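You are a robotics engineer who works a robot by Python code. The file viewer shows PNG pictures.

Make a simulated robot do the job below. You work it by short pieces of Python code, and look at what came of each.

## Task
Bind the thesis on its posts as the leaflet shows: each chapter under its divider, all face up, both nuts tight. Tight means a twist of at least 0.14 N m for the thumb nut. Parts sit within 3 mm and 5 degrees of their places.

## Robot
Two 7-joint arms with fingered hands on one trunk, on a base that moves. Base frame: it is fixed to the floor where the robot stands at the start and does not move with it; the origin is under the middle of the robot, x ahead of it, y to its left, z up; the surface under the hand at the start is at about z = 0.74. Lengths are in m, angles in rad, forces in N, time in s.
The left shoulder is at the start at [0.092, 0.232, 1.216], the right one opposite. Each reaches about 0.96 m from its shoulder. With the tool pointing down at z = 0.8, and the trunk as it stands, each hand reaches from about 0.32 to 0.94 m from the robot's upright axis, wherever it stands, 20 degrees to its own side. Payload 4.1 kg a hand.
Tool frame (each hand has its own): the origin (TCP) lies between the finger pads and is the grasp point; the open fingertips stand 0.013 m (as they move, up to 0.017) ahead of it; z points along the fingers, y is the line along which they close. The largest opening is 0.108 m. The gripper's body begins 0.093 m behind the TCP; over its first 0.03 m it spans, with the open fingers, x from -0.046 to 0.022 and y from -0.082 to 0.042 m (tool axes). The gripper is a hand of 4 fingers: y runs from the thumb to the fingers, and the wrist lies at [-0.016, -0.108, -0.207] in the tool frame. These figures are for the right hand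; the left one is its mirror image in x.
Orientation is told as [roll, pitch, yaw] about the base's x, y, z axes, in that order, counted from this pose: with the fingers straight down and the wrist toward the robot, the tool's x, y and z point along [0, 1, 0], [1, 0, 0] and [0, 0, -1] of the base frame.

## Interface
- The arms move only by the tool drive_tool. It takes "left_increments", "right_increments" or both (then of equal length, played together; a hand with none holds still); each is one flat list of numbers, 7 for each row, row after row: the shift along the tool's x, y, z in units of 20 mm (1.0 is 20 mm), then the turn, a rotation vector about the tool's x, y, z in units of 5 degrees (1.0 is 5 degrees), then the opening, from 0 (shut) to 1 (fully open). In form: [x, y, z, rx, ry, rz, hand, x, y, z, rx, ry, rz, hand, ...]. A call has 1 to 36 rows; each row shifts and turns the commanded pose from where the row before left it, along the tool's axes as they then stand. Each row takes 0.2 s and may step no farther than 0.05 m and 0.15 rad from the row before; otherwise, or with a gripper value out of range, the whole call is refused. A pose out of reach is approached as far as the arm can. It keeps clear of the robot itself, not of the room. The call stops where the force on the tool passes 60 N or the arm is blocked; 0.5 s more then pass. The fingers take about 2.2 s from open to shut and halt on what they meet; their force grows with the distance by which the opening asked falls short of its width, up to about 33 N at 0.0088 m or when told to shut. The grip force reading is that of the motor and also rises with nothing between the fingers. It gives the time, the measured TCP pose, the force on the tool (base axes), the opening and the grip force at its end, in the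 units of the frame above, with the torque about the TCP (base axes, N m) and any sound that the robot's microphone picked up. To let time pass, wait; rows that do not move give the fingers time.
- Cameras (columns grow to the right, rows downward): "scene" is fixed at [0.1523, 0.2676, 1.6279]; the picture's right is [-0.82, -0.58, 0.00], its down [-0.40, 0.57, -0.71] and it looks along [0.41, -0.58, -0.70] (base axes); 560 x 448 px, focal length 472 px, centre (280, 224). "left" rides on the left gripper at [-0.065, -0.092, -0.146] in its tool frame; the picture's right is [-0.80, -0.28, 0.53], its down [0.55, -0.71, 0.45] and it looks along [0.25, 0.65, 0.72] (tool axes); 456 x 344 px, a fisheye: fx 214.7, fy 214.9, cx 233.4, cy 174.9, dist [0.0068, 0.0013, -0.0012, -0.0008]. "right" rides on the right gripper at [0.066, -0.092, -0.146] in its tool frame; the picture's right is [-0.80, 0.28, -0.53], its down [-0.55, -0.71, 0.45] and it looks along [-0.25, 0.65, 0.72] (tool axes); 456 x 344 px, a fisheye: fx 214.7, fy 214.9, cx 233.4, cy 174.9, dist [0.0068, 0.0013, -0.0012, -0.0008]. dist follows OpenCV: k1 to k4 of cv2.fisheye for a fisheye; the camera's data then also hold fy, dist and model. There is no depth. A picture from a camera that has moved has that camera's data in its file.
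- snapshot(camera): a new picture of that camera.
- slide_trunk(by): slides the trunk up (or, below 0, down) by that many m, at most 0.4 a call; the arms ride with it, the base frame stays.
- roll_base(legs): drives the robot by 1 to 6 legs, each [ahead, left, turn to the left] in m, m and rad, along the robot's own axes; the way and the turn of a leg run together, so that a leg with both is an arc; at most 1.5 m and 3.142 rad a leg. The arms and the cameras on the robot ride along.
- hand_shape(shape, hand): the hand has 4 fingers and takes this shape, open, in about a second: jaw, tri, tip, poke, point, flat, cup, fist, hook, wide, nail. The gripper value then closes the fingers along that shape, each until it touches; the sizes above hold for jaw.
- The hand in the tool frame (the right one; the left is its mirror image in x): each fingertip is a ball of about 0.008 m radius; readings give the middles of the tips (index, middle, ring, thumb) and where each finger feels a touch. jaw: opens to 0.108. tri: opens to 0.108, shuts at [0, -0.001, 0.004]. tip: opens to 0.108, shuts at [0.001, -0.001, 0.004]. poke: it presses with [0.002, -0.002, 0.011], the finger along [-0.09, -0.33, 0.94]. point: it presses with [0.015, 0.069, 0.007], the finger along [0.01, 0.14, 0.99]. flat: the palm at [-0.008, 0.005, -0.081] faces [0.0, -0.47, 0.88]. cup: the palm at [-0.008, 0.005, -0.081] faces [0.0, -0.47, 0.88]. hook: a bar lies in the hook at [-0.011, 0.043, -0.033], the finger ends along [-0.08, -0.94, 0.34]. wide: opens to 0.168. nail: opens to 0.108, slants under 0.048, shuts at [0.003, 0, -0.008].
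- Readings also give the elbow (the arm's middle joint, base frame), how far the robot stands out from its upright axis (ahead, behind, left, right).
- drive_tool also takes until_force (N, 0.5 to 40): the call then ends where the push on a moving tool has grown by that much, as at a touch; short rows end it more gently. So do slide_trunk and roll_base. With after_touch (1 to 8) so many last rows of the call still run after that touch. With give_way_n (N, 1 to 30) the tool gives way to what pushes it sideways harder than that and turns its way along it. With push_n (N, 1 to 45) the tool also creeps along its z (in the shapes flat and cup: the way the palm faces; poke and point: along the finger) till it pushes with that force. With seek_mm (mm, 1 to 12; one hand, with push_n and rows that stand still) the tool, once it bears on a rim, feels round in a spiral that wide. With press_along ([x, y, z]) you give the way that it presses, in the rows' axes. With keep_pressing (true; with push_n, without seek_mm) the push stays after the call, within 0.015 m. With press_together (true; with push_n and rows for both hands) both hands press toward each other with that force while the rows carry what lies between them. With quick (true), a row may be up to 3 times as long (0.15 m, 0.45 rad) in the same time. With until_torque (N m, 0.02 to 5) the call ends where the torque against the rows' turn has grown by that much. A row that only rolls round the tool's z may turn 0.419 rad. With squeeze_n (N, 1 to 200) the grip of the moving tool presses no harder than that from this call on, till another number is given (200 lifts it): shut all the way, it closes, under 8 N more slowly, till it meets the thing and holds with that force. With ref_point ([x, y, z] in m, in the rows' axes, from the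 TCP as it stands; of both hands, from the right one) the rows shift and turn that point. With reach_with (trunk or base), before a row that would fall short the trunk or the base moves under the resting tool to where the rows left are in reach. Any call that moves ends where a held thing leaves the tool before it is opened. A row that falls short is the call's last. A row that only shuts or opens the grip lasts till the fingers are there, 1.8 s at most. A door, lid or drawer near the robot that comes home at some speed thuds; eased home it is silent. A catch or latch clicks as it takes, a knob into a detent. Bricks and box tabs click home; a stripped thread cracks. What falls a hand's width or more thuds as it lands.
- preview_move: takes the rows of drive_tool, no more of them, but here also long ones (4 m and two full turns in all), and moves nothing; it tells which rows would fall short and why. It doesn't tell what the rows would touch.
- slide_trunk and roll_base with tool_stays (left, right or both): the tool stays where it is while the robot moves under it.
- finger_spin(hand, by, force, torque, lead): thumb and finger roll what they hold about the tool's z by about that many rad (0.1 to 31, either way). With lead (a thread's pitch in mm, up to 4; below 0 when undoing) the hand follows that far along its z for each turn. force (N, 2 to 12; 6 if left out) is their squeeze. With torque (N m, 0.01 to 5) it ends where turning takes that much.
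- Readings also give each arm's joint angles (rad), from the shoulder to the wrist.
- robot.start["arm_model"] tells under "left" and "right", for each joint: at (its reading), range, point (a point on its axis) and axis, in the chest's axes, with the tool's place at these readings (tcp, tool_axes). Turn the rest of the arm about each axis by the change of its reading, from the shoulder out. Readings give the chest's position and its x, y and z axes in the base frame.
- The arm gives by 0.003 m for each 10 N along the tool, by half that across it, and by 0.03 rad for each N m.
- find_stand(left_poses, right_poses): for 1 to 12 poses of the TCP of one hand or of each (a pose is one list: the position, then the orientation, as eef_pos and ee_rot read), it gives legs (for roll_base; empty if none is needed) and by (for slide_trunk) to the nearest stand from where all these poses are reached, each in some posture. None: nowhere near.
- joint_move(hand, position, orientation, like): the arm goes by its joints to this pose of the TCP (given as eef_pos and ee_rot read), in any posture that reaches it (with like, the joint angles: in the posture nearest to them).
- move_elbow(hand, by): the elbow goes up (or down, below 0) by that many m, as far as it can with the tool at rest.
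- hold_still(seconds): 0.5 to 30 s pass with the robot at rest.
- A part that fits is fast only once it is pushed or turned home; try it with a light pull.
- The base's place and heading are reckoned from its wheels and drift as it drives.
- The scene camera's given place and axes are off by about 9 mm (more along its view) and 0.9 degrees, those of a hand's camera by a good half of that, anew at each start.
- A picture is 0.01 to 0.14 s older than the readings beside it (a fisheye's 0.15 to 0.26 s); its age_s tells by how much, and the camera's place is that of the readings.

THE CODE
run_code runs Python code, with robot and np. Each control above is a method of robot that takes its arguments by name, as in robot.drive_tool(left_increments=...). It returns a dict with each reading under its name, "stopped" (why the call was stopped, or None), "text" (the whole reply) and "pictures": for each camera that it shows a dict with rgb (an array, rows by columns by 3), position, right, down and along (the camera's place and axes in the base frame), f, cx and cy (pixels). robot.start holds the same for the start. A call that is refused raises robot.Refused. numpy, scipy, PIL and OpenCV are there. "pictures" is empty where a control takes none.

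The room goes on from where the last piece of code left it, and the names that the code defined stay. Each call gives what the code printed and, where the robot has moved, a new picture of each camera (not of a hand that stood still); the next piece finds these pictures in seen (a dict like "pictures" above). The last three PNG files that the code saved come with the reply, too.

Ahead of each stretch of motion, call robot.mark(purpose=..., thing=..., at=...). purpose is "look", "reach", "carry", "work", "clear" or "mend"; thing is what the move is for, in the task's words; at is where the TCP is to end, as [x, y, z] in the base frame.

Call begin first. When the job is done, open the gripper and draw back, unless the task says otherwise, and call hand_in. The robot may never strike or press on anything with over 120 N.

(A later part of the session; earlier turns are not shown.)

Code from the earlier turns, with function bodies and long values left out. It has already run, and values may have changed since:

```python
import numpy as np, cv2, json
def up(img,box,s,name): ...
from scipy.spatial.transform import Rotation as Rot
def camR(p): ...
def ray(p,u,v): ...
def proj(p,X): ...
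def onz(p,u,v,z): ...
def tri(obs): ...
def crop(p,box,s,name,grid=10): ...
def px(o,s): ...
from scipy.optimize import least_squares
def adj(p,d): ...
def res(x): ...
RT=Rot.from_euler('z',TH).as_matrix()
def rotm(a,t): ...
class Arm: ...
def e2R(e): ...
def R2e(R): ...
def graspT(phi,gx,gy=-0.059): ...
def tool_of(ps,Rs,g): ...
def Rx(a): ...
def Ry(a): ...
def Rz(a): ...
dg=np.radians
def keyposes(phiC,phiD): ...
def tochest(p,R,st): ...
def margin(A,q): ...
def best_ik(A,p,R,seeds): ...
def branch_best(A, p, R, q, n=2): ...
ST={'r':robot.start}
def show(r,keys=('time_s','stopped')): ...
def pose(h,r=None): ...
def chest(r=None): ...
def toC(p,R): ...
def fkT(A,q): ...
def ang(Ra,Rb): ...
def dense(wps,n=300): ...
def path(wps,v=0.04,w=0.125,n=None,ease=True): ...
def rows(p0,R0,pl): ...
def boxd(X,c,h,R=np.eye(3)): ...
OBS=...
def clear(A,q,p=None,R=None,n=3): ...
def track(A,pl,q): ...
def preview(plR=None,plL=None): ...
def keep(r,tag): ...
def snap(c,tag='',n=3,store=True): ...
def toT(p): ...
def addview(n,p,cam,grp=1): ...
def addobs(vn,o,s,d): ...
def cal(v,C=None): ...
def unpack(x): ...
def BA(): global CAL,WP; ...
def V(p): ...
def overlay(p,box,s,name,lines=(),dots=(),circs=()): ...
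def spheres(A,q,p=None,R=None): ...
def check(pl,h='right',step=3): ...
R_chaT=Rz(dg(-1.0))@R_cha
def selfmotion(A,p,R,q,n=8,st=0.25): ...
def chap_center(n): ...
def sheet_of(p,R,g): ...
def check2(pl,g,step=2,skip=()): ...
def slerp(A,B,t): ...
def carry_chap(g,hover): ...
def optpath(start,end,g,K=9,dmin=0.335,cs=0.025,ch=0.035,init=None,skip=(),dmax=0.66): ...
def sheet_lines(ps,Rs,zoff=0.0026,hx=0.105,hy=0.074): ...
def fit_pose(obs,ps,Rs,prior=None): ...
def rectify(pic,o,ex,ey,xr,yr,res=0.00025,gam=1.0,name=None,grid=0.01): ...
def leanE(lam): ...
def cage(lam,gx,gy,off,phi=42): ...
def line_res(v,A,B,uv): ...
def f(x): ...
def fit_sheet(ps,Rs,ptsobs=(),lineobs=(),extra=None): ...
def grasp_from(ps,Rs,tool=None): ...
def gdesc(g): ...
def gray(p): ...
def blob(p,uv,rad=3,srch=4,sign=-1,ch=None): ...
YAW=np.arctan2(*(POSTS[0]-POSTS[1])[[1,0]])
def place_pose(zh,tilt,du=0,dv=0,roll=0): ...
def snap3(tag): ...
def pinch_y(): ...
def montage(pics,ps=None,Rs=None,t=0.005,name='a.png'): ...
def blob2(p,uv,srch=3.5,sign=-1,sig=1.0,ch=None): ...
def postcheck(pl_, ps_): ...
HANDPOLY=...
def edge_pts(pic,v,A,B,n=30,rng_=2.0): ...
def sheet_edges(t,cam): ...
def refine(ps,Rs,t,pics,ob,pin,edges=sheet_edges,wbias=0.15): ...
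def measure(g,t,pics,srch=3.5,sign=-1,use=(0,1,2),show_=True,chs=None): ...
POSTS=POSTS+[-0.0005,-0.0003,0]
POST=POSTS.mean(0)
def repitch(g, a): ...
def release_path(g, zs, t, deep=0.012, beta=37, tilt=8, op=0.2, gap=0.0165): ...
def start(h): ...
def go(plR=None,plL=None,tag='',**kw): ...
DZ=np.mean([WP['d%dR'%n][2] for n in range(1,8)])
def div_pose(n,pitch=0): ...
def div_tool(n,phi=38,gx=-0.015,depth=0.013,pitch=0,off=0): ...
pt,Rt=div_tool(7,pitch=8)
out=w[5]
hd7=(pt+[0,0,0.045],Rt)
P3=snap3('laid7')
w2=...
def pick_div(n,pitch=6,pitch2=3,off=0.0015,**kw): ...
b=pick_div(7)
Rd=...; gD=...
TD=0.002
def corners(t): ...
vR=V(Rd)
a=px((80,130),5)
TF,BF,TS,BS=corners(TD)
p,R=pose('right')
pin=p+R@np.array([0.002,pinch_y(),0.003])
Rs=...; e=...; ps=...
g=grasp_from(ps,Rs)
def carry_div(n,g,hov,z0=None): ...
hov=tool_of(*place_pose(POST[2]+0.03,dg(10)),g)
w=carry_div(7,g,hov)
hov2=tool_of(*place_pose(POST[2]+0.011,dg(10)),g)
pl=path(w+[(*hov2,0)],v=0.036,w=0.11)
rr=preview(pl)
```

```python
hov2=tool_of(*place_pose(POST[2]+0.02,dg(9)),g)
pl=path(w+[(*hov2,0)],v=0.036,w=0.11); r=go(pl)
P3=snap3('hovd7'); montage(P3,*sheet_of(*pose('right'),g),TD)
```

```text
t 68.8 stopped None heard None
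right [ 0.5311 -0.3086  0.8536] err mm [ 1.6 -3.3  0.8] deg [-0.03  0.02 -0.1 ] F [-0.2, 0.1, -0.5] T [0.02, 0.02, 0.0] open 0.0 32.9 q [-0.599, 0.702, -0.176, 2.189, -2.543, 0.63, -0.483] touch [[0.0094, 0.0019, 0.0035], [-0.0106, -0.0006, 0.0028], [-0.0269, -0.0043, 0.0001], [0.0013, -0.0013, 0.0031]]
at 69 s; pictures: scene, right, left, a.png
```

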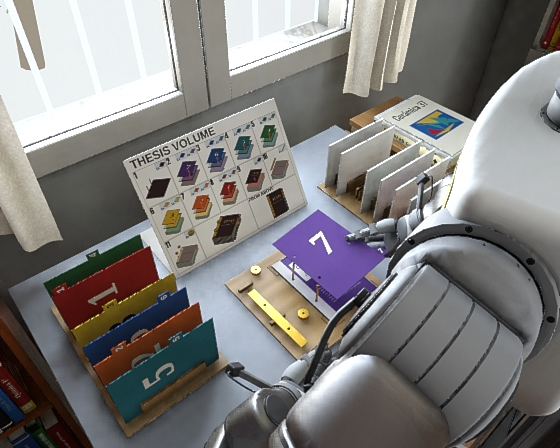

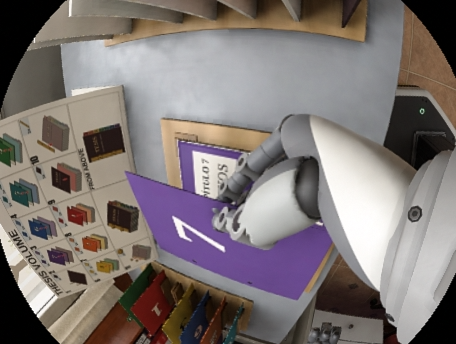

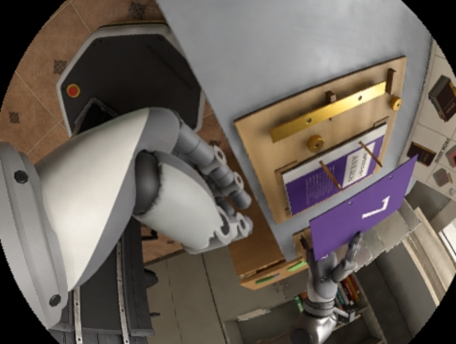

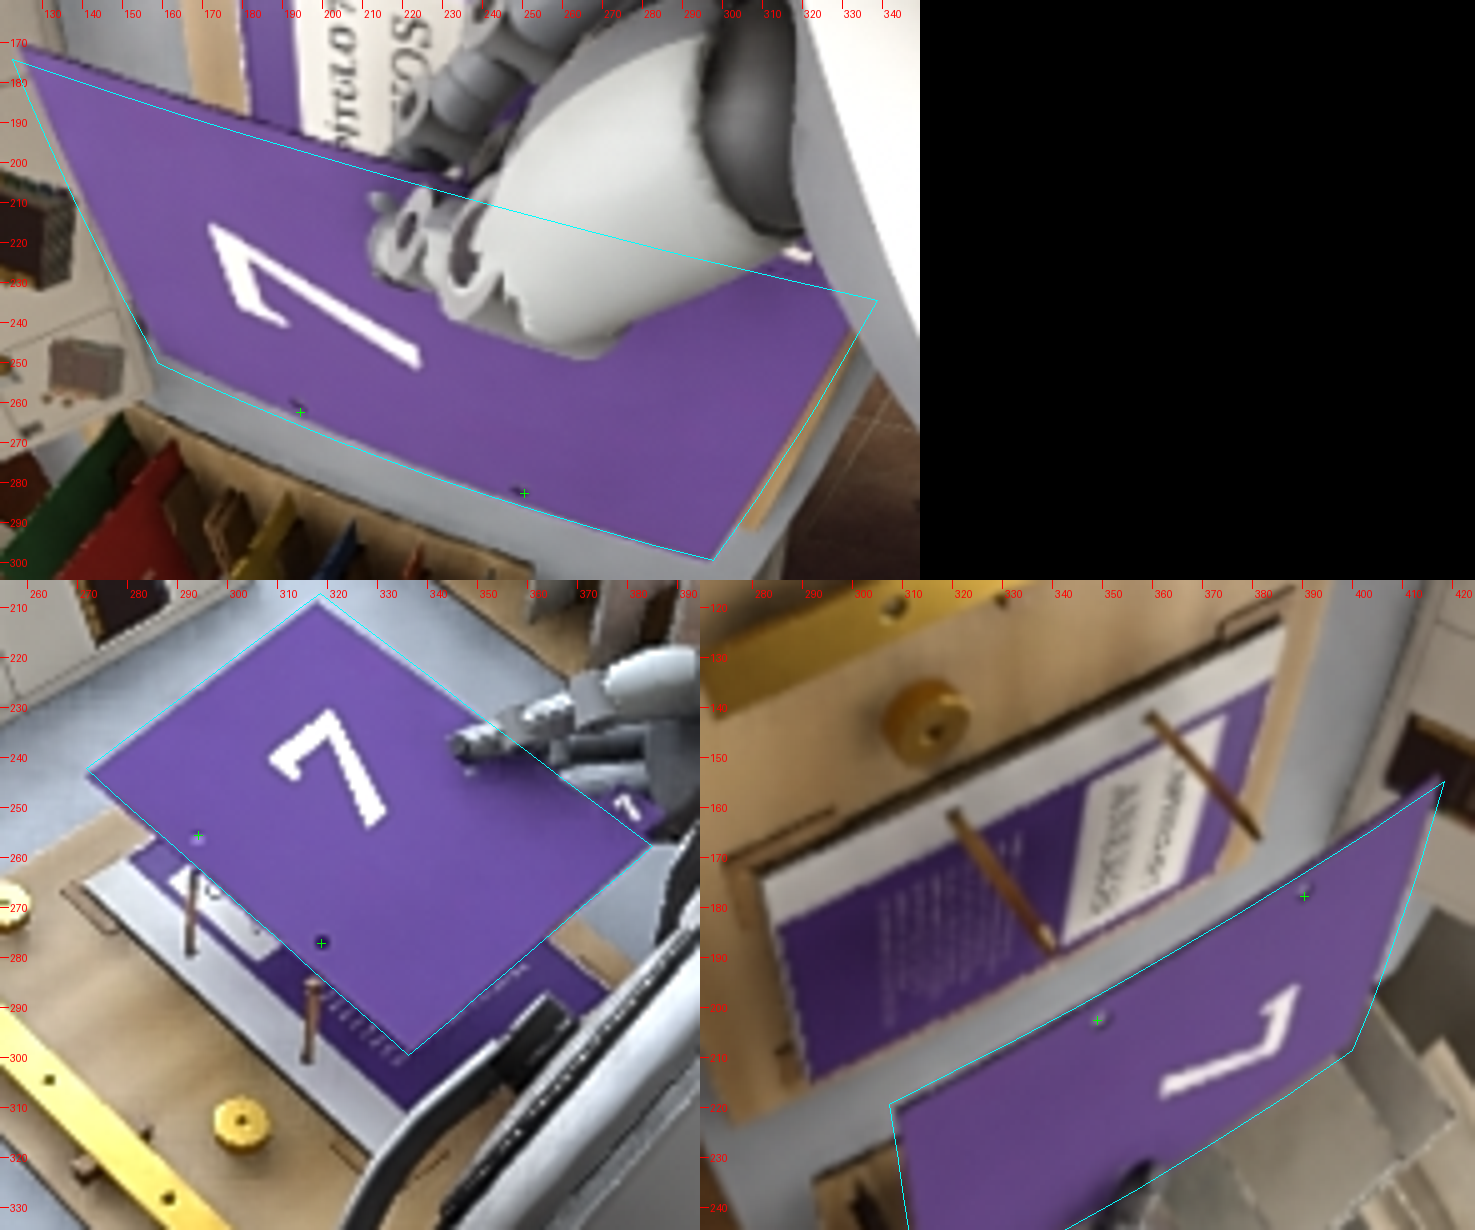

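```python
def out_edge(pic,v,A,B,C,n=30,rng_=4.0,thr=16):
    X=np.linspace(A,B,n+4)[2:-2]; uv=proj(v,X); d=proj(v,X+(B-A)*1e-3)-uv; d/=np.linalg.norm(d,axis=1)[:,None]; nn=np.c_[-d[:,1],d[:,0]]
    nn*=np.sign(((uv-proj(v,X+(C-X)*0.01))*nn).sum(1))[:,None]
    s=np.arange(-rng_-1.5,rng_+2.01,0.125); F=pic['f32']; pr=0
    for o in(-0.7,0,0.7):
        xy=uv[:,None]+s[None,:,None]*nn[:,None]+o*d[:,None]
        pr=pr+cv2.remap(F,xy[...,0].astype(np.float32),xy[...,1].astype(np.float32),cv2.INTER_LINEAR)/3
    out=[]
    for k in range(len(uv)):
        if not(4<uv[k,0]<F.shape[1]-4 and 4<uv[k,1]<F.shape[0]-4): continue
        if pic['cam']=='right' and cv2.pointPolygonTest(HANDPOLY,(float(uv[k,0]),float(uv[k,1])),True)>-2: continue
        cin=pr[k,:8].mean(0); D=np.linalg.norm(pr[k]-cin,axis=1); j=np.argmax(D>thr)
        if D[j]<=thr or j<8 or j+12>=len(s): continue
        j2=j+np.argmax(D[j:j+13]); co=pr[k,j2]; tt=(pr[k]-cin)@(co-cin)/((co-cin)@(co-cin)); i=np.argmax(tt[:j2+1]>0.5)
        if i<1: continue
        so=s[i-1]+0.125*(0.5-tt[i-1])/(tt[i]-tt[i-1]); out.append(uv[k]+so*nn[k])
    return np.array(out)
def fit_outline(ps,Rs,t,pics,pin=None,rngs=(5,3,2),hx=0.105,hy=0.074,sb=0.25,skip=()):
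    C4=[np.array([a*hx,b*hy,t/2]) for a,b in((1,1),(-1,1),(-1,-1),(1,-1))]
    for rg in rngs:
        E=[];names=[]
        for pic in pics:
            v=V(pic)
            for i,nm_ in enumerate(('spine','bottom','fore','top')):
                if (pic['cam'],nm_) in skip or (nm_=='fore' and pic['cam']=='left'): continue
                A,B=C4[i],C4[(i+1)%4]; uv=out_edge(pic,v,ps+Rs@A,ps+Rs@B,ps+Rs@[0,0,t/2],rng_=rg)
                if len(uv)>5: E.append((v,A,B,np.array([ray(v,*q)[1] for q in uv]))); names.append(pic['cam'][0]+nm_[0])
        def f(x,split=False):
            Rr=Rot.from_rotvec(x[3:6]).as_matrix()@Rs; T=lambda X:ps+x[:3]+Rr@X; r=[]
            for k,(v,A,B,D) in enumerate(E):
                n=np.cross(T(A)-v['position'],T(B)-v['position']); n*=np.sign(n@(T(A)+T(B)-2*T(np.array([0,0,t/2])))); r.append((D@n/np.linalg.norm(n)*v['f']-x[6+k])/0.3)
            r.append(x[6:]/sb)
            if pin is not None: r.append([Rr[:,2]@(pin-ps-x[:3])/0.0015])
            return r if split else np.concatenate(r)
        s=least_squares(f,np.zeros(6+len(E)),x_scale=np.r_[[0.001]*3,[0.01]*3,[1]*len(E)],loss='soft_l1' if rg>3 else 'cauchy',f_scale=1.5)
        rs=f(s.x,True); ps=ps+s.x[:3]; Rs=Rot.from_rotvec(s.x[3:6]).as_matrix()@Rs
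    return ps,Rs,' '.join('%s:%d/%.1f/%.2f'%(nm_,len(r_),b_,np.median(np.abs(r_))*0.3) for nm_,r_,b_ in zip(names,rs,s.x[6:]))
def measure_d(g,t,pics,show_=True,**kw):
    ps,Rs=sheet_of(*pose('right'),g); p,R=pose('right'); pin=p+R@np.array([0.002,pinch_y(),0.003])
    ps,Rs,e=fit_outline(ps,Rs,t,pics,pin,**kw); g2=grasp_from(ps,Rs); print(e)
    print('holes-posts mm (mid-plane)',np.round((np.array([ps+Rs@[0.04*a_,0.062,0] for a_ in(1,-1)])-POSTS)*1e3,1).tolist(),'tilt %.1f'%np.degrees(np.arcsin(Rs[1,2])),gdesc(g2))
    o=[]
    for pic in pics:
        for a_ in(1,-1):
            uv0=proj(V(pic),ps+Rs@[0.04*a_,0.062,t/4]); c_=[blob2(pic,uv0,srch=1.8,sign=sg) for sg in(-1,1)]; uv,k=max(c_,key=lambda z:z[1] if np.isfinite(z[0][0]) else 0); o.append((pic['cam'][0],np.round(uv-uv0,1).tolist(),round(k)))
    print('hole blobs',o)
    if show_: montage(pics,ps,Rs,t)
    return g2
import warnings; warnings.filterwarnings('ignore')
g=measure_d(g,TD,P3)
```

```text
rs:30/-0.3/0.08 rb:28/0.1/0.10 rf:15/-0.0/0.13 rt:30/-0.1/0.11 ss:30/0.0/0.10 sb:30/0.7/0.18 sf:29/-0.3/0.12 st:30/-0.5/0.03 ls:30/-1.5/0.06 lb:30/0.1/0.13 lt:28/0.3/0.07
holes-posts mm (mid-plane) [[3.6, -3.5, 18.2], [3.6, -3.7, 20.6]] tilt 8.5 tcp in sheet mm [-15.9 -58.8   2.1] phi 39.4 tool-vs-sheet rot(xyz tool) [ -2.1  -0.2 -10.1]
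hole blobs [('r', [-1.0, 0.2], 9), ('r', [-0.3, 0.7], 11), ('s', [0.3, 0.7], 15), ('s', [0.6, 0.3], 24), ('l', [-0.3, 0.2], 9), ('l', [-0.5, 0.3], 11)]
at 69 s; pictures: a.png
```

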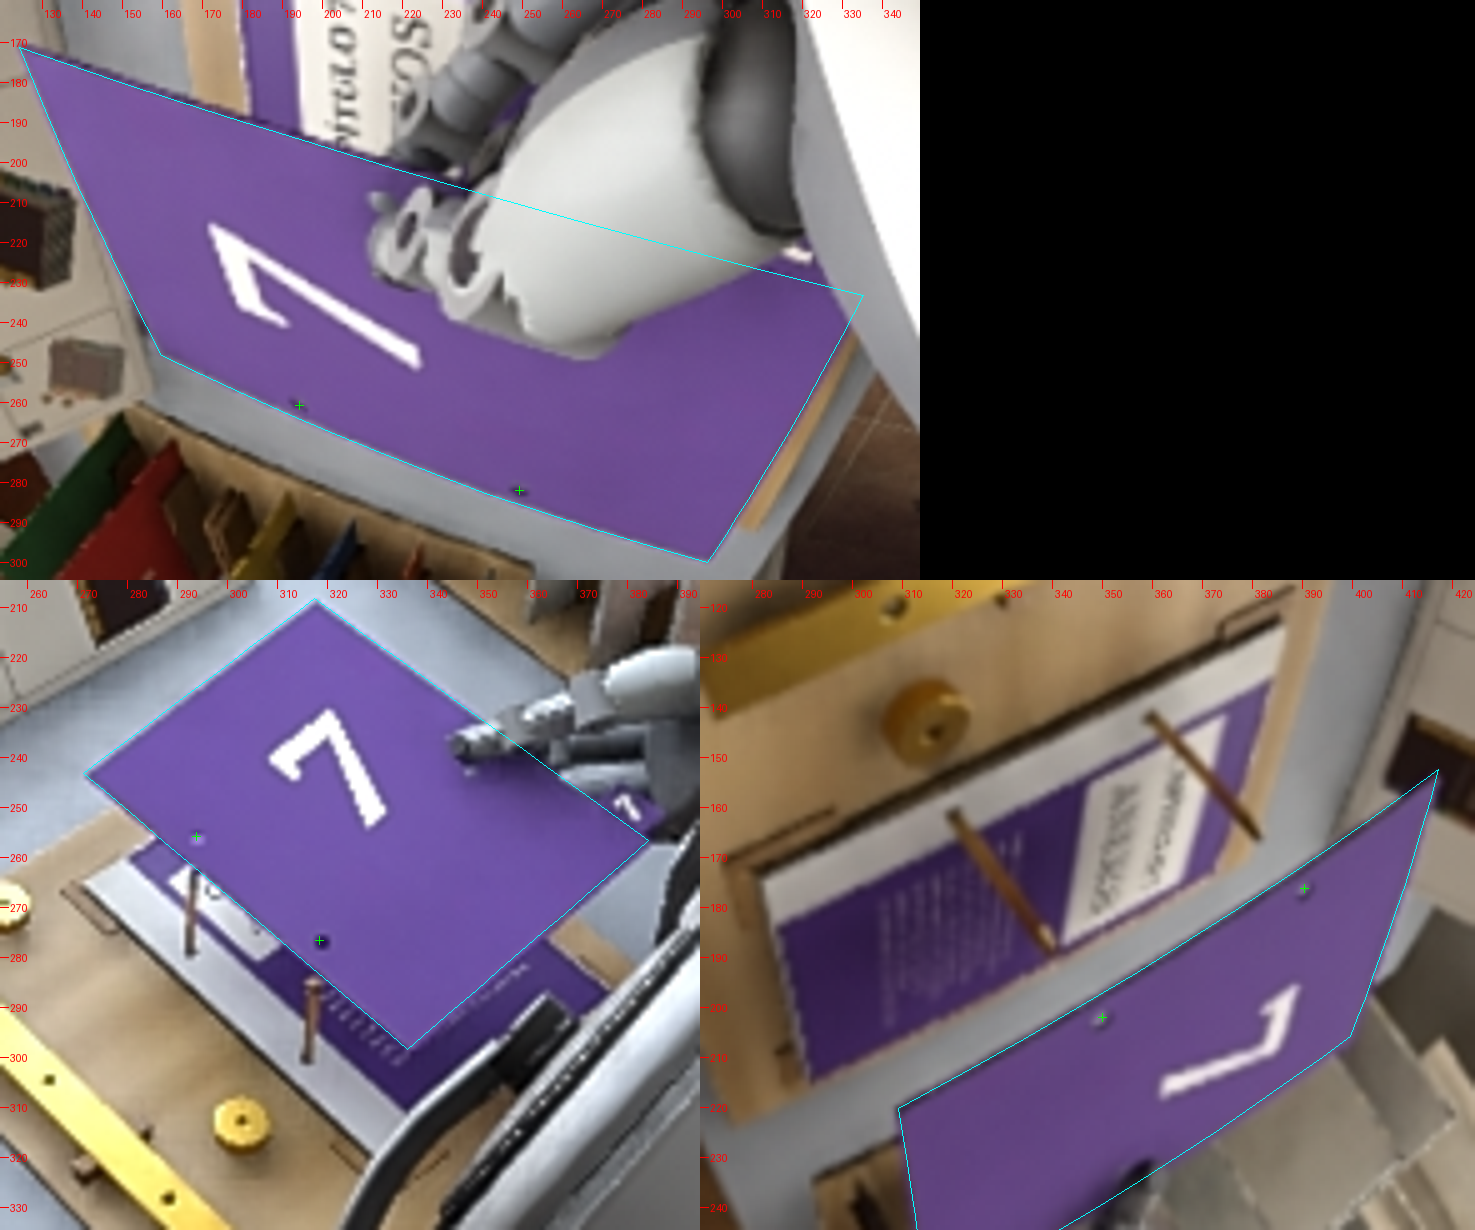

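```python
def fit_all(ps,Rs,t,pics,pin,kind,holes=True,rngs=(5,3,2),hx=0.105,hy=0.074):
    C4=[np.array([a*hx,b*hy,t/2]) for a,b in((1,1),(-1,1),(-1,-1),(1,-1))]; dR=np.zeros(6); V0=[V(p) for p in pics]
    for it,rg in enumerate(rngs):
        E=[];names=[];sb=[];ob=[]
        for ci,pic in enumerate(pics):
            v=adj(V0[ci],dR) if pic['cam']=='right' else V0[ci]
            if kind=='plain':
                for i,nm_ in enumerate(('s','b','f','t')):
                    if nm_=='f' and pic['cam']=='left': continue
                    A,B=C4[i],C4[(i+1)%4]; uv=out_edge(pic,v,ps+Rs@A,ps+Rs@B,ps+Rs@[0,0,t/2],rng_=rg)
                    if len(uv)>5: E.append((ci,A,B,np.array([camR(v)@ray(v,*q)[1] for q in uv]))); n_=pic['cam'][0]+nm_; names.append(n_); sb.append(EB.get(n_,(0,0.35)))
            else:
                for k,(A,B) in enumerate(sheet_edges(t,pic['cam'])):
                    uv=edge_pts(pic,v,ps+Rs@A,ps+Rs@B,rng_=min(rg,2.5))
                    if len(uv)>6: E.append((ci,A,B,np.array([camR(v)@ray(v,*q)[1] for q in uv]))); names.append(pic['cam'][0]+str(k)); sb.append((0,0.6))
            if holes and (it>0 or kind!='plain'):
                for a_ in(1,-1):
                    X=np.array([0.04*a_,0.062,t/2 if kind!='plain' else t/4]); uv0=proj(v,ps+Rs@X)
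                    c_=[blob2(pic,uv0,srch=1.8,sign=sg) for sg in((-1,1) if kind=='plain' else (-1,))]; uv,k=max(c_,key=lambda z:z[1] if np.isfinite(z[0][0]) else 0)
                    if k>7 and np.isfinite(uv[0]): ob.append((ci,X,uv,0.17 if kind!='plain' else 0.35))
        sb=np.array(sb)
        def f(x,split=False):
            Rr=Rot.from_rotvec(x[3:6]).as_matrix()@Rs; T=lambda X:ps+x[:3]+Rr@X
            vs=[adj(v,x[6:12]) if p['cam']=='right' else v for v,p in zip(V0,pics)]
            r=[np.concatenate([(proj(vs[ci],T(X))-uv)/sg for ci,X,uv,sg in ob]) if ob else np.zeros(0)]
            for k,(ci,A,B,D) in enumerate(E):
                v=vs[ci]; n=np.cross(T(A)-v['position'],T(B)-v['position']); n*=np.sign(n@(T(A)+T(B)-2*T(np.array([0,0,A[2]])))); r.append((D@(camR(v)@n)/np.linalg.norm(n)*v['f']-x[12+k])/0.4)
            r.append((x[12:]-sb[:,0])/sb[:,1]); r.append(x[6:12]/np.array([.0007]*3+[.002]*3))
            if pin is not None: r.append([Rr[:,2]@(pin-ps-x[:3])/0.0015])
            return r if split else np.concatenate(r)
        s=least_squares(f,np.r_[np.zeros(6),dR,sb[:,0]],x_scale=np.r_[[0.001]*3,[0.01]*3,[0.001]*3,[0.003]*3,[1]*len(E)],loss='soft_l1' if it==0 else 'cauchy',f_scale=1.5)
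        rs=f(s.x,True); ps=ps+s.x[:3]; Rs=Rot.from_rotvec(s.x[3:6]).as_matrix()@Rs; dR=s.x[6:12]
    txt=' '.join('%s:%d/%.1f'%(nm_,len(r_),b_) for nm_,r_,b_ in zip(names,rs[1:],s.x[12:]))+' | holes '+' '.join(pics[o[0]]['cam'][0]+str(np.round(rs[0][2*i:2*i+2]*o[3],1).tolist()) for i,o in enumerate(ob))+' | dR %s'%np.round(dR*1e3,1)
    return ps,Rs,txt
EB={'ls':(-1.2,0.6),'sb':(0.3,0.4)}
def holes_off(ps,Rs): return np.round((np.array([ps+Rs@[0.04*a_,0.062,0] for a_ in(1,-1)])-POSTS)*1e3,1).tolist()
def meas(g,t,pics,kind,holes=True,show_=True,srch=4,**kw):
    ps,Rs=sheet_of(*pose('right'),g); p,R=pose('right'); pin=p+R@np.array([0.002,pinch_y(),0.003])
    if kind!='plain' and holes:
        ob=[(V(pic),X,blob2(pic,proj(V(pic),ps+Rs@X),srch=srch)[0]) for pic in pics for X in (np.array([0.04,0.062,t/2]),np.array([-0.04,0.062,t/2]))]
        ps,Rs,e=fit_sheet(ps,Rs,ob,extra=lambda ps,Rs:[Rs[:,2]@(pin-ps)/0.001]); print('holes only',holes_off(ps,Rs),'maxres',np.abs(e).max())
    ps,Rs,e=fit_all(ps,Rs,t,pics,pin,kind,holes,**kw); g2=grasp_from(ps,Rs); print(e)
    print('HOLES-POSTS mm',holes_off(ps,Rs),'tilt %.1f'%np.degrees(np.arcsin(Rs[1,2])),gdesc(g2))
    if show_: montage(pics,ps,Rs,t)
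    return g2
POSTS=POSTS+[0.0002,-0.0004,0]; POST=POSTS.mean(0)
g=meas(g,TD,P3,'plain',show_=False)
def thread(g,t,tilt,deep=0.008,du=0,dv=0):
    z0=POST[2]+t/2; T=lambda z:(*tool_of(*place_pose(z,dg(tilt),du,dv),g),0)
    ps,Rs=sheet_of(*pose('right'),g); zn=(ps+Rs@[0,0.062,0])[2]
    pl=[T(z0+0.005)] if zn>z0+0.012 else []
    pl+=[T(z0+0.002),T(z0-0.001),T(z0-0.004),T(z0-deep)]
    return go(pl)
r=thread(g,TD,9,deep=0.009)
P3=snap3('ind7'); g1=g; g=meas(g,TD,P3,'plain',holes=False,rngs=(8,4,2))
```

```text
rs:30/-0.5 rb:28/0.2 rf:15/0.1 rt:30/-0.3 ss:30/-0.0 sb:30/0.4 sf:29/-0.3 st:30/-0.3 ls:30/-1.4 lb:30/-0.2 lt:28/0.5 | holes r[0.8, -0.0] r[0.1, -0.6] s[-0.2, -0.5] s[-0.4, -0.2] l[0.0, 0.1] l[0.2, -0.0] | dR [ 0.9  0.2 -0.   0.1 -0.  -0.7]
HOLES-POSTS mm [[2.7, -3.0, 18.4], [2.7, -3.3, 20.8]] tilt 8.4 tcp in sheet mm [-15.2 -58.8   2.1] phi 39.4 tool-vs-sheet rot(xyz tool) [ -2.1  -0.2 -10.1]
t 71.1 stopped None heard None
right [ 0.5273 -0.3044  0.8268] err mm [-0.1  0.8  0.1] deg [-0.21 -0.07  0.22] F [-0.2, -0.2, -1.3] T [-0.04, 0.02, 0.02] open 0.0 33.0 q [-0.597, 0.665, -0.218, 2.117, -2.594, 0.55, -0.517] touch [[0.0087, 0.0022, 0.003], [-0.0105, -0.001, 0.0038], [-0.0266, -0.004, 0.0001], [0.0008, -0.0012, 0.0028]]
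rs:28/-0.1 rb:28/0.0 rf:15/-0.2 rt:30/0.0 ss:29/-0.6 sb:30/0.3 sf:28/0.1 st:30/-0.2 ls:30/-1.4 lb:30/-0.1 lt:30/-0.1 | holes  | dR [ 0.4 -0.5 -0.2 -1.6  0.4  1.8]
HOLES-POSTS mm [[0.2, 1.6, -7.8], [0.1, 1.6, -8.9]] tilt 9.8 tcp in sheet mm [-15.1 -59.7   0.9] phi 39.0 tool-vs-sheet rot(xyz tool) [-2.1 -0.2 -9.2]
at 71 s; pictures: scene, right, a.png
```

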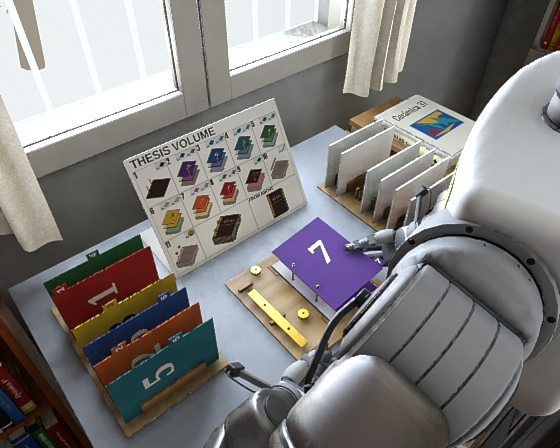

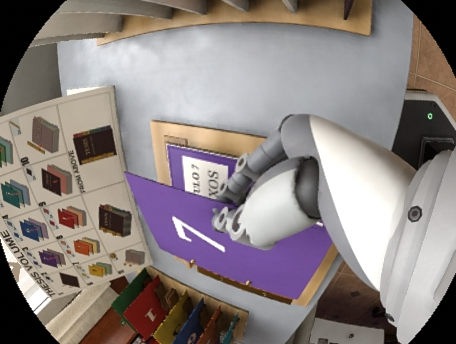

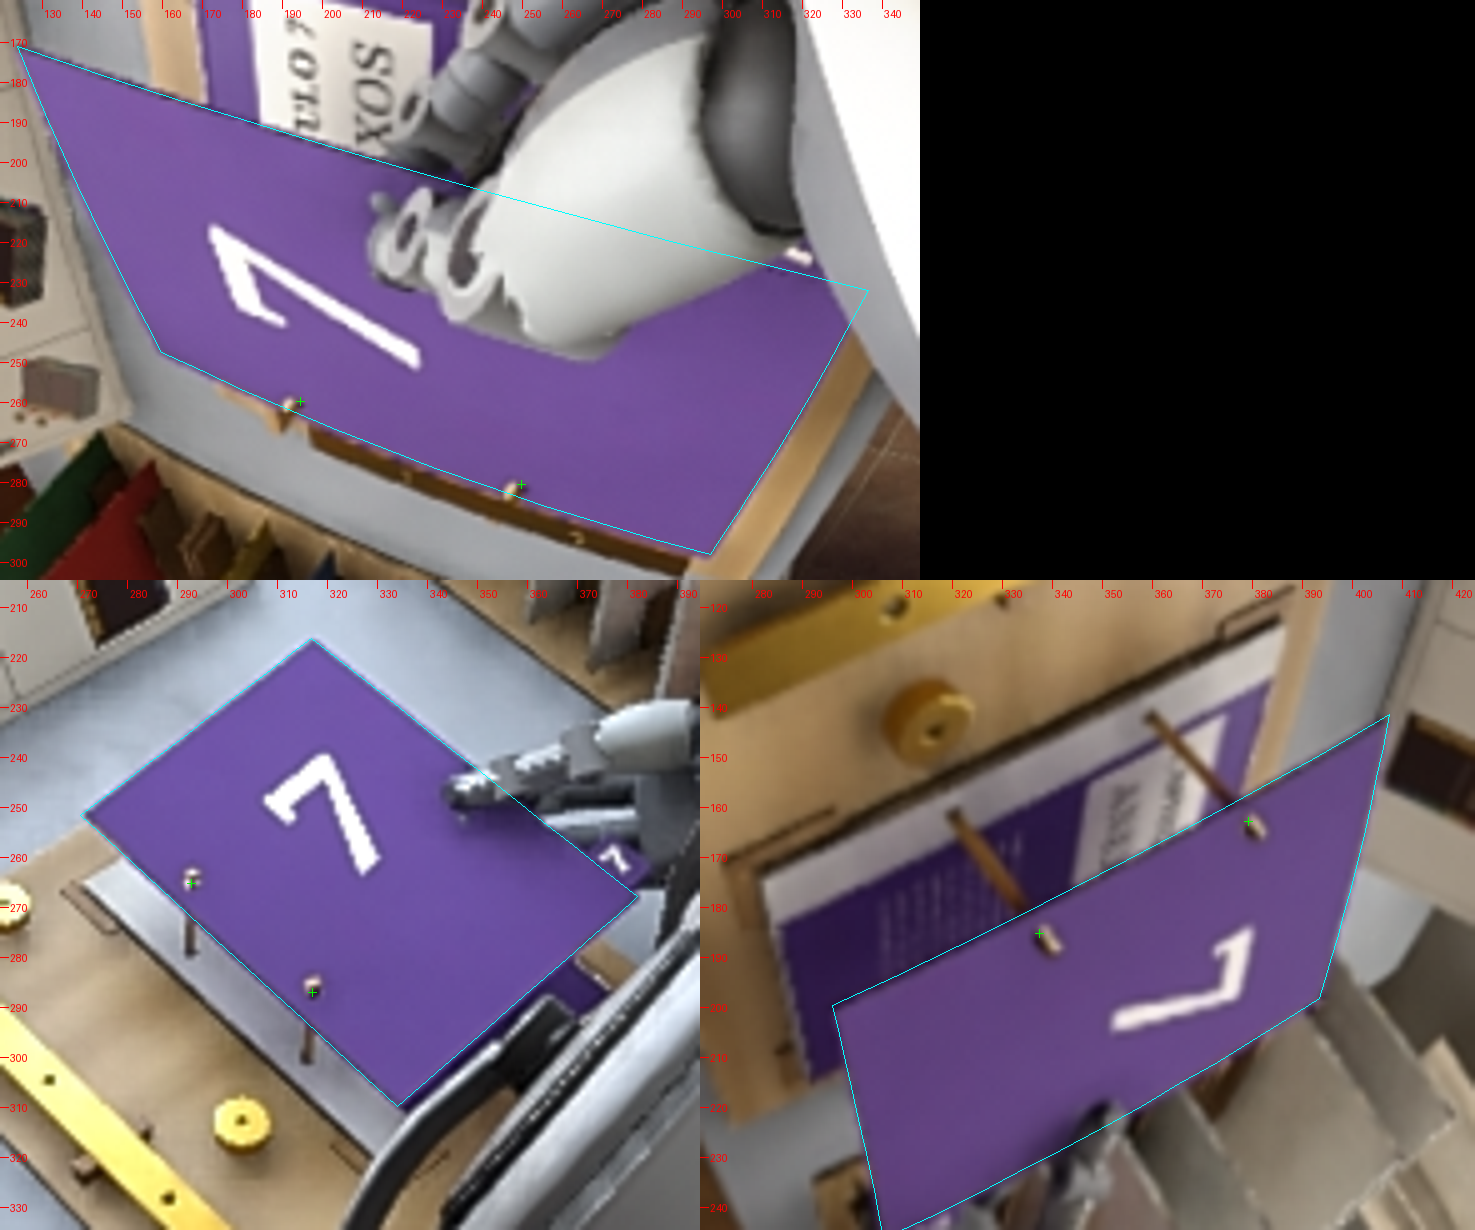

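```python
POSTS=POSTS+[0,0.0005,0]; POST=POSTS.mean(0)
def release(g,zs,t,name,tilt,deep=0.014,beta=37,back=0.047,gap=0.017,op=0.2):
    phi=np.arctan2(g[1][0,2],g[1][1,2]); p,R=start('right')
    ps,Rs=sheet_of(p,R,g); zh=(ps+Rs@[0,0.062,0])[2]; dz=min(0,max(POST[2]-deep,zs+t/2+0.0035)-zh)
    a=(p+[0,0,dz],R)
    Rb=Rz(YAW)@graspT(phi,0)[1]@Rx(-dg(beta))
    f0=a[0]+a[1]@np.array([-0.01,0.006,0.004]); fo=np.array([-0.01,0.0175,0.004])
    f2=np.array([f0[0],f0[1]-0.003,zs+gap]); R1=slerp(R,Rb,0.3); f1=f0*0.75+f2*0.25-[0,0,0.002]; R2=slerp(R,Rb,0.65); f15=f0*0.35+f2*0.65
    w2=(f1-R1@fo,R1,op); w4=(f2-Rb@fo,Rb,op)
    pl=[(*a,0),(a[0]*0.7+w2[0]*0.3,slerp(R,R1,0.3),op),(a[0]*0.35+w2[0]*0.65,slerp(R,R1,0.65),op),w2]+path([w2,(f15-R2@fo,R2,op),w4],v=0.014,w=0.1)
    r=go(pl)
    if r['stopped']: return r
    o=w4[0]+[0,-back,0]; robot.mark(purpose='clear',thing=name,at=list(RT@(o+[0,-0.003,0.02])))
    return go(path([w4,(o,Rb,op),(o+[0,-0.003,0.02],Rb,op)],v=0.02))
ZS=0.751+0.0052
r=release(g,ZS,TD,'divider 7',9.8,back=0.052); ZS+=TD
P3=snap3('laidd7'); montage(P3,*place_pose(ZS-TD/2,0),TD)
for n in 'ABCDFG': print(n,WP[n+'L'],WP[n+'R'])
print(WP['covL'],WP['covR'])
```

```text
t 73.5 stopped None heard None
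right [ 0.5353 -0.301   0.7897] err mm [-0.   0.3  0.1] deg [ 0.26 -0.04  0.05] F [-0.2, 0.0, 0.4] T [0.0, 0.0, 0.02] open 0.0219 0.1 q [-0.342, 0.567, -0.182, 2.135, -2.58, 1.377, -0.309] touch [None, None, [-0.0366, 0.0287, -0.0639], None]
t 75.2 stopped None heard None
right [ 0.5354 -0.3562  0.8077] err mm [ 0.1  0.2 -1.9] deg [ 0.2  -0.03 -0.05] F [0.3, -0.4, 0.6] T [-0.02, -0.01, 0.0] open 0.022 0.1 q [-0.415, 0.675, -0.073, 2.15, -2.438, 1.335, -0.365] touch None
A [ 0.5016 -0.4757  0.8945] [ 0.4982 -0.6863  0.8941]
B [ 0.5479 -0.4755  0.8945] [ 0.5439 -0.6876  0.8943]
C [ 0.5937 -0.4764  0.8945] [ 0.5904 -0.6886  0.8941]
D [ 0.6404 -0.4771  0.8944] [ 0.6361 -0.6893  0.8942]
F [ 0.7325 -0.4804  0.8944] [ 0.7294 -0.6901  0.8941]
G [ 0.7787 -0.481   0.8942] [ 0.7751 -0.6929  0.8942]
[ 0.4553 -0.4753  0.8944] [ 0.4514 -0.6856  0.8946]
at 75 s; pictures: scene, right, a.png
```

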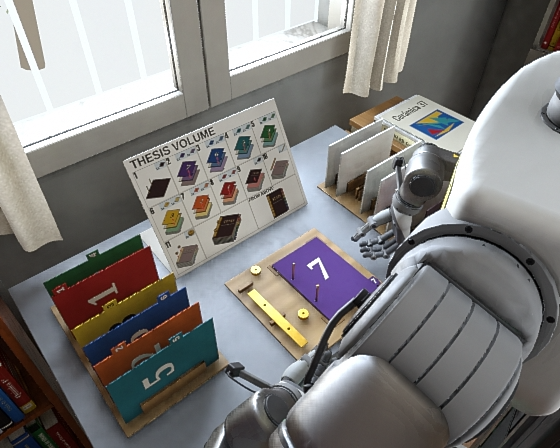

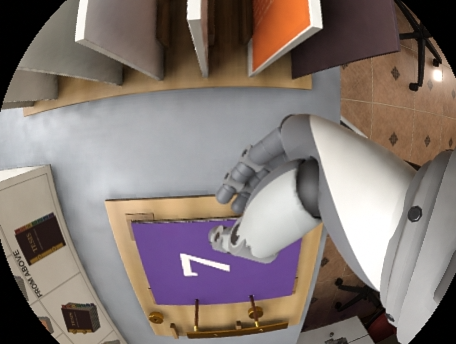

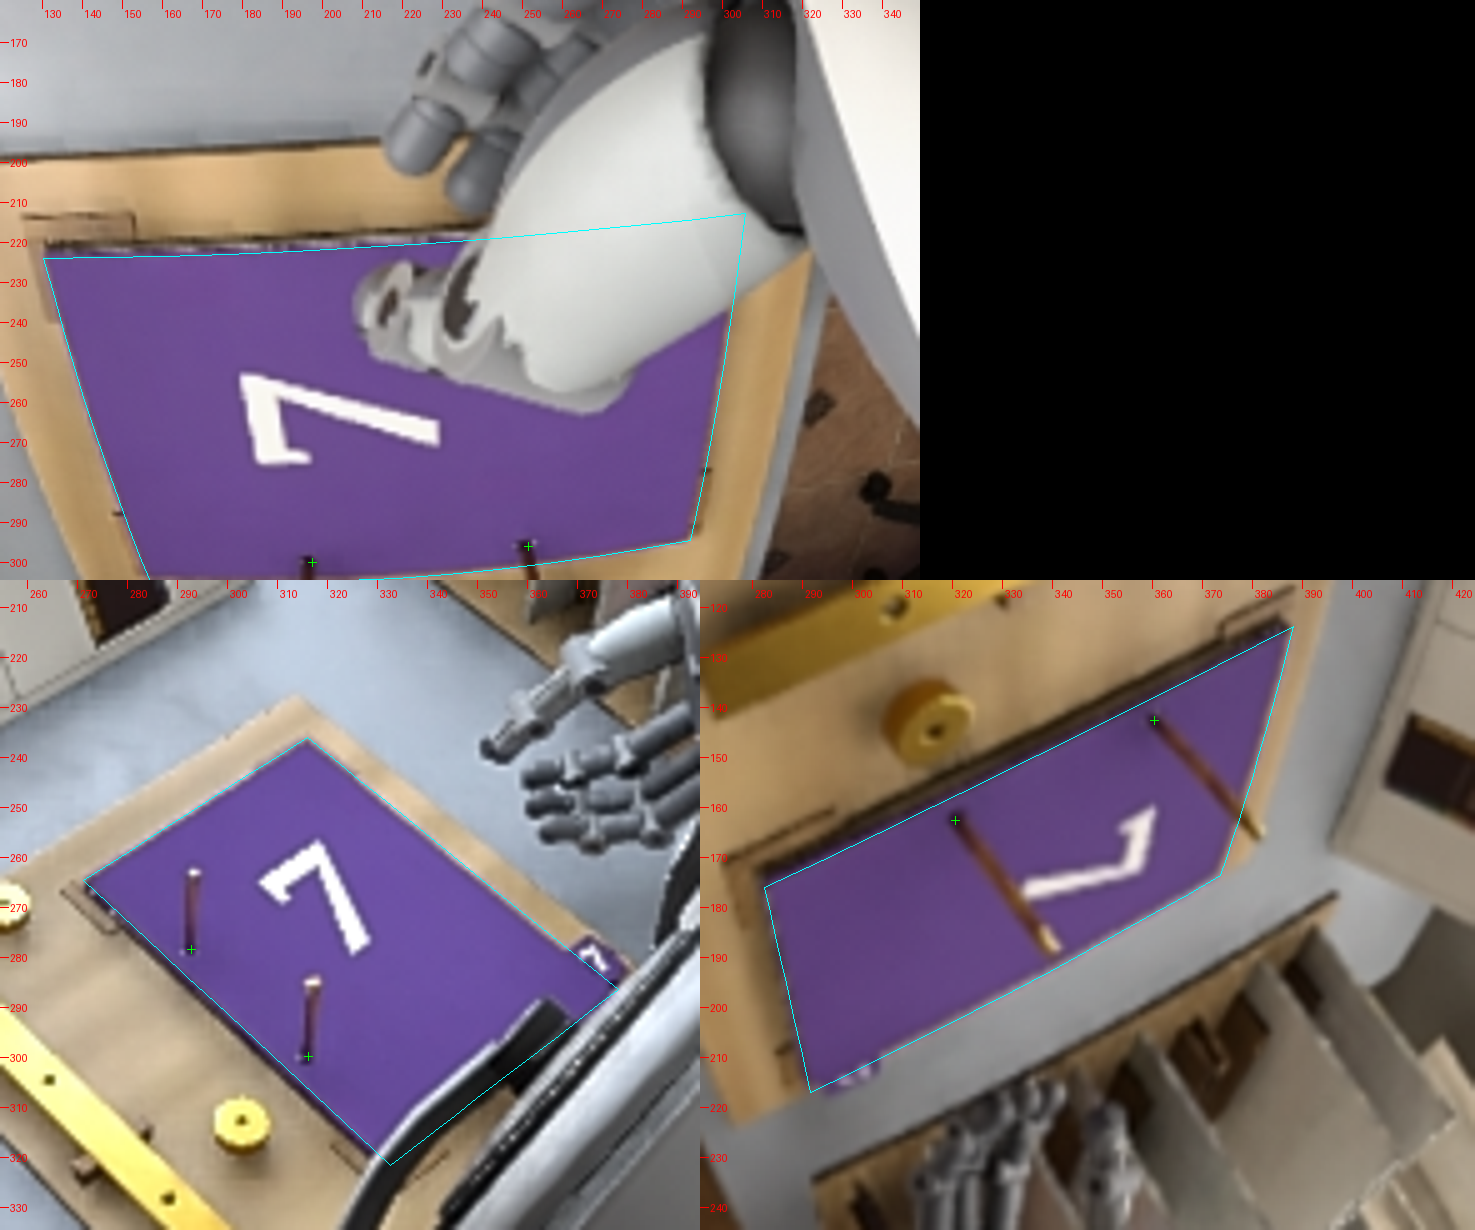

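```python
def chap_tool(n,phi=32,gx=-0.008,depth=0.016,pitch=0,off=0):
    p,R=tool_of(chap_center(n),R_chaT,graspT(dg(phi),gx,-0.074+depth)); D=rotm(R_chaT[:,0],-dg(pitch))
    return p+R_chaT[:,2]*off,D@R
def reach_chap(tgt,op=0.17,hz=0.05):
    p,R=pose('right'); hv=(tgt[0]+[0,0,hz],tgt[1]); pre=(tgt[0]+[0,0.015,hz+0.02],tgt[1])
    s0=(p+[0.01,0.0,0.035],R)
    mid=optpath(s0,pre,None,K=7,dmin=0.29,cs=0.035,ch=0.035,init=lambda ts:np.array([s0[0]*(1-t)+pre[0]*t+np.sin(np.pi*t)*np.array([0.06,0.03,0.05]) for t in ts]))
    o0=ST['r']['right_opening']/0.108
    return path([(p,R,o0),(*s0,o0)]+[(*m,op) for m in mid]+[(*hv,op)],v=0.04,w=0.125)
tB=chap_tool('B',pitch=2,off=0.002)
pl=reach_chap(tB,op=0.16); print(len(pl)); check(pl,step=2); rr=preview(pl)
```

```text
16
0 [ 0.5401 -0.3562  0.8219] [-0.39  0.7  -0.07  2.16 -2.41  1.36 -0.33] 0.0 [(0.033, 'palm', 'crack'), (0.038, 'knI', 'crack')]
2 [ 0.5457 -0.3643  0.8625] [-0.3   0.76 -0.07  2.27 -2.4   1.58 -0.12] 0.0 [(0.035, 'knI', 'crack'), (0.05, 'palm', 'crack')]
4 [ 0.546  -0.3835  0.8897] [-0.15  0.82 -0.11  2.31 -2.37  1.85  0.16] 0.0 [(0.041, 'knI', 'crack'), (0.043, 'pipI', 'crack')]
6 [ 0.5464 -0.4091  0.9165] [ 0.03  0.96 -0.25  2.28 -2.2   1.98  0.48] 0.0 [(0.035, 'pipI', 'crack'), (0.045, 'pipM', 'crack')]
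8 [ 0.5468 -0.4406  0.938 ] [ 0.21  1.13 -0.46  2.2  -1.99  1.98  0.75] 0.0 [(0.049, 'pipI', 'crack'), (0.052, 'pipM', 'crack')]
10 [ 0.5472 -0.4769  0.9516] [ 0.35  1.24 -0.63  2.09 -1.83  1.99  0.9 ] 0.0 [(0.063, 'pipR', 'crack'), (0.065, 'pipM', 'crack')]
12 [ 0.5476 -0.5147  0.9544] [ 0.45  1.3  -0.8   1.95 -1.73  1.99  0.98] 0.0 [(0.064, 'pipR', 'crack'), (0.071, 'pipM', 'crack')]
14 [ 0.548  -0.5615  0.9371] [ 0.49  1.32 -0.93  1.78 -1.69  1.98  0.98] 0.0 [(0.045, 'pipR', 'crack'), (0.055, 'pipM', 'crack')]
15 [ 0.5481 -0.5736  0.9284] [ 0.5   1.32 -0.98  1.73 -1.69  1.97  0.97] 0.0 [(0.036, 'pipR', 'crack'), (0.046, 'pipM', 'crack')]
every row is in reach
right fingertips at the last pose, as now bent (base frame): [[0.367, -0.696, 0.932], [0.37, -0.681, 0.923], [0.374, -0.665, 0.917], [0.405, -0.698, 0.927]]
at 75 s; pictures: scene
```

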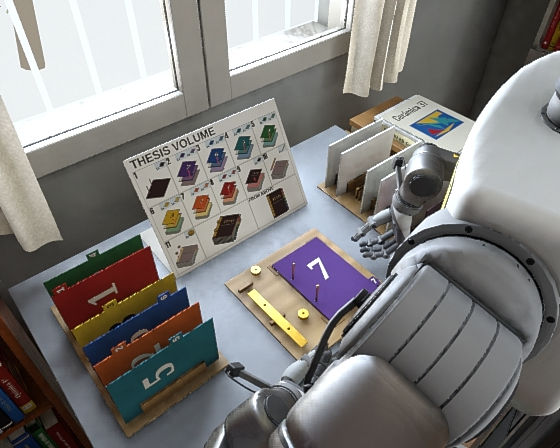

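```python
robot.mark(purpose='reach',thing='chapter 6',at=list(RT@tB[0]))
r=go(pl)
def rackview(tgt,names,tag):
    Rd=snap('right',tag); ln=[]
    for n in names: ln+=[(WP[n+'L']+[s_,0,0],WP[n+'R']+[s_,0,0]) for s_ in(-0.0026,0.0026)]
    overlay(Rd,(90,130,350,330),5,'a.png',lines=ln,circs=[(tgt[0]+tgt[1]@np.array(t),0.007) for t in ST['r']['right_fingertips']]); return Rd
Rd=rackview(tB,'ABCD','hov6')
```

```text
t 79.6 stopped None heard None
right [ 0.5493 -0.572   0.9298] err mm [1.2 1.6 1.4] deg [ 0.03  0.18 -0.09] F [0.2, 0.1, -0.8] T [0.0, 0.01, 0.02] open 0.0181 0.1 q [0.546, 1.344, -1.051, 1.74, -1.66, 1.93, 0.988] touch None
at 80 s; pictures: scene, right, left, a.png
```

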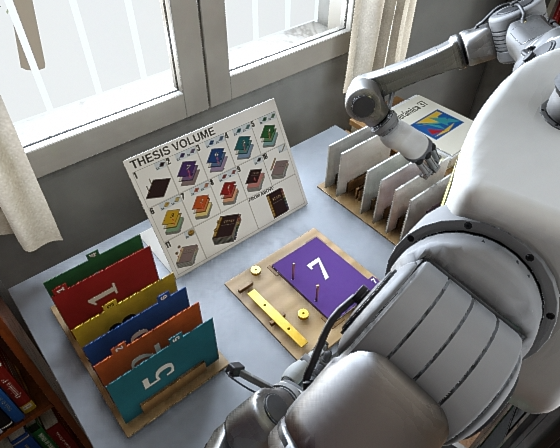

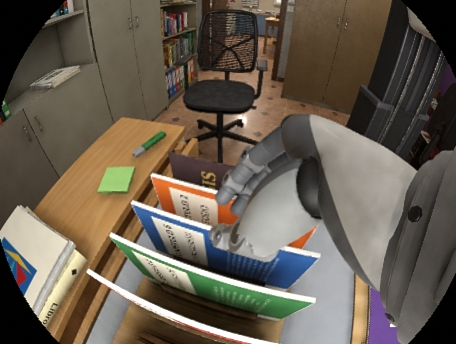

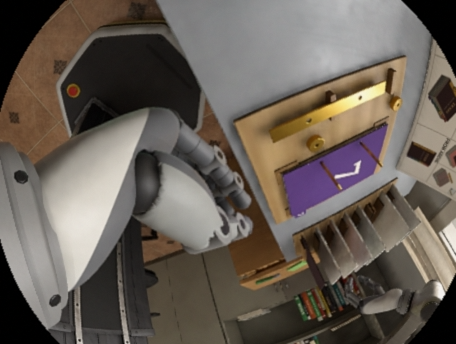

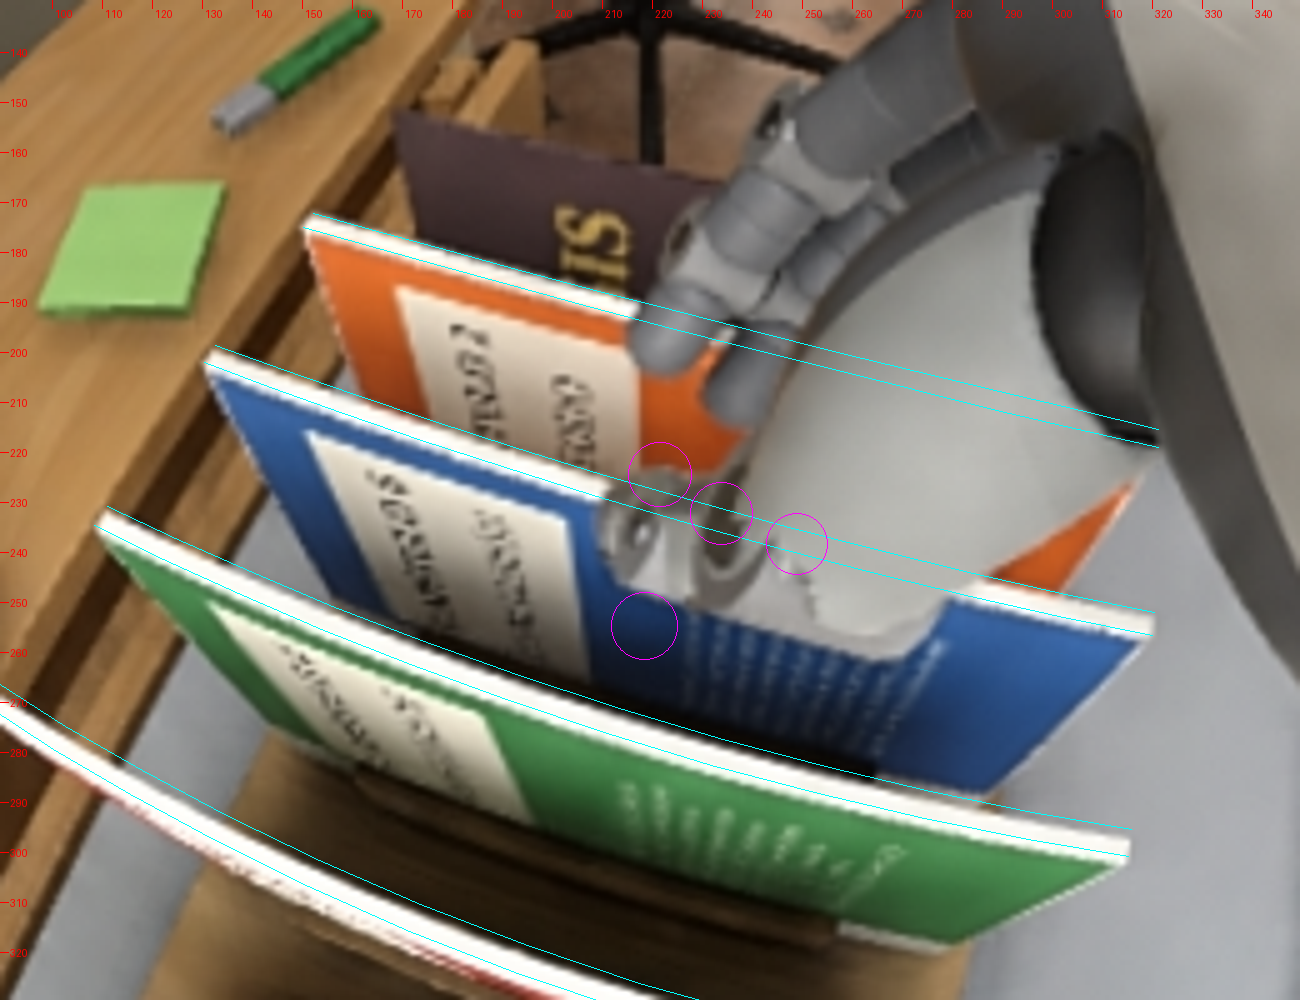

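```python
a1=chap_tool('B',pitch=2,off=0.0025); a2=chap_tool('B',pitch=3,off=0.006); b=chap_tool('B',pitch=1.5,off=0.003)
r=go(path([(*pose('right'),0.16),(a1[0]+[0,0,0.02],a1[1],0.16),(a2[0]+[0,0,0.007],a2[1],0.16),(*a2,0.16)],v=0.016),until_force=8)
if not r['stopped']:
    r=go([((a2[0]+b[0])/2,slerp(a2[1],b[1],0.5),0),(*b,0),(*b,0),(*b,0)]); print(r['right_fingertips'])
```

```text
t 82.0 stopped None heard None
right [ 0.5521 -0.5748  0.8791] err mm [ 0.  -1.2  0.7] deg [-0.08  0.21 -0.2 ] F [-0.1, 0.8, 0.0] T [0.03, -0.04, -0.02] open 0.0181 0.0 q [0.614, 1.281, -1.223, 1.623, -1.67, 1.826, 0.951] touch None
t 83.3 stopped None heard None
right [ 0.5493 -0.5715  0.8791] err mm [0.2 2.1 0.7] deg [-0.03 -0.07 -0.09] F [-1.1, -0.1, -0.5] T [0.04, 0.04, 0.09] open 0.0009 33.2 q [0.606, 1.293, -1.218, 1.656, -1.681, 1.803, 0.979] touch [[0.0085, 0.0023, 0.0043], [-0.0098, 0.002, 0.004], [-0.0279, 0.0019, 0.0014], [0.0012, -0.0032, 0.0029]]
[[0.0082, 0.007, 0.0035], [-0.0098, 0.0067, 0.0044], [-0.0287, 0.0069, 0.0009], [0.0013, -0.0087, 0.0026]]
at 83 s; pictures: scene, right
```

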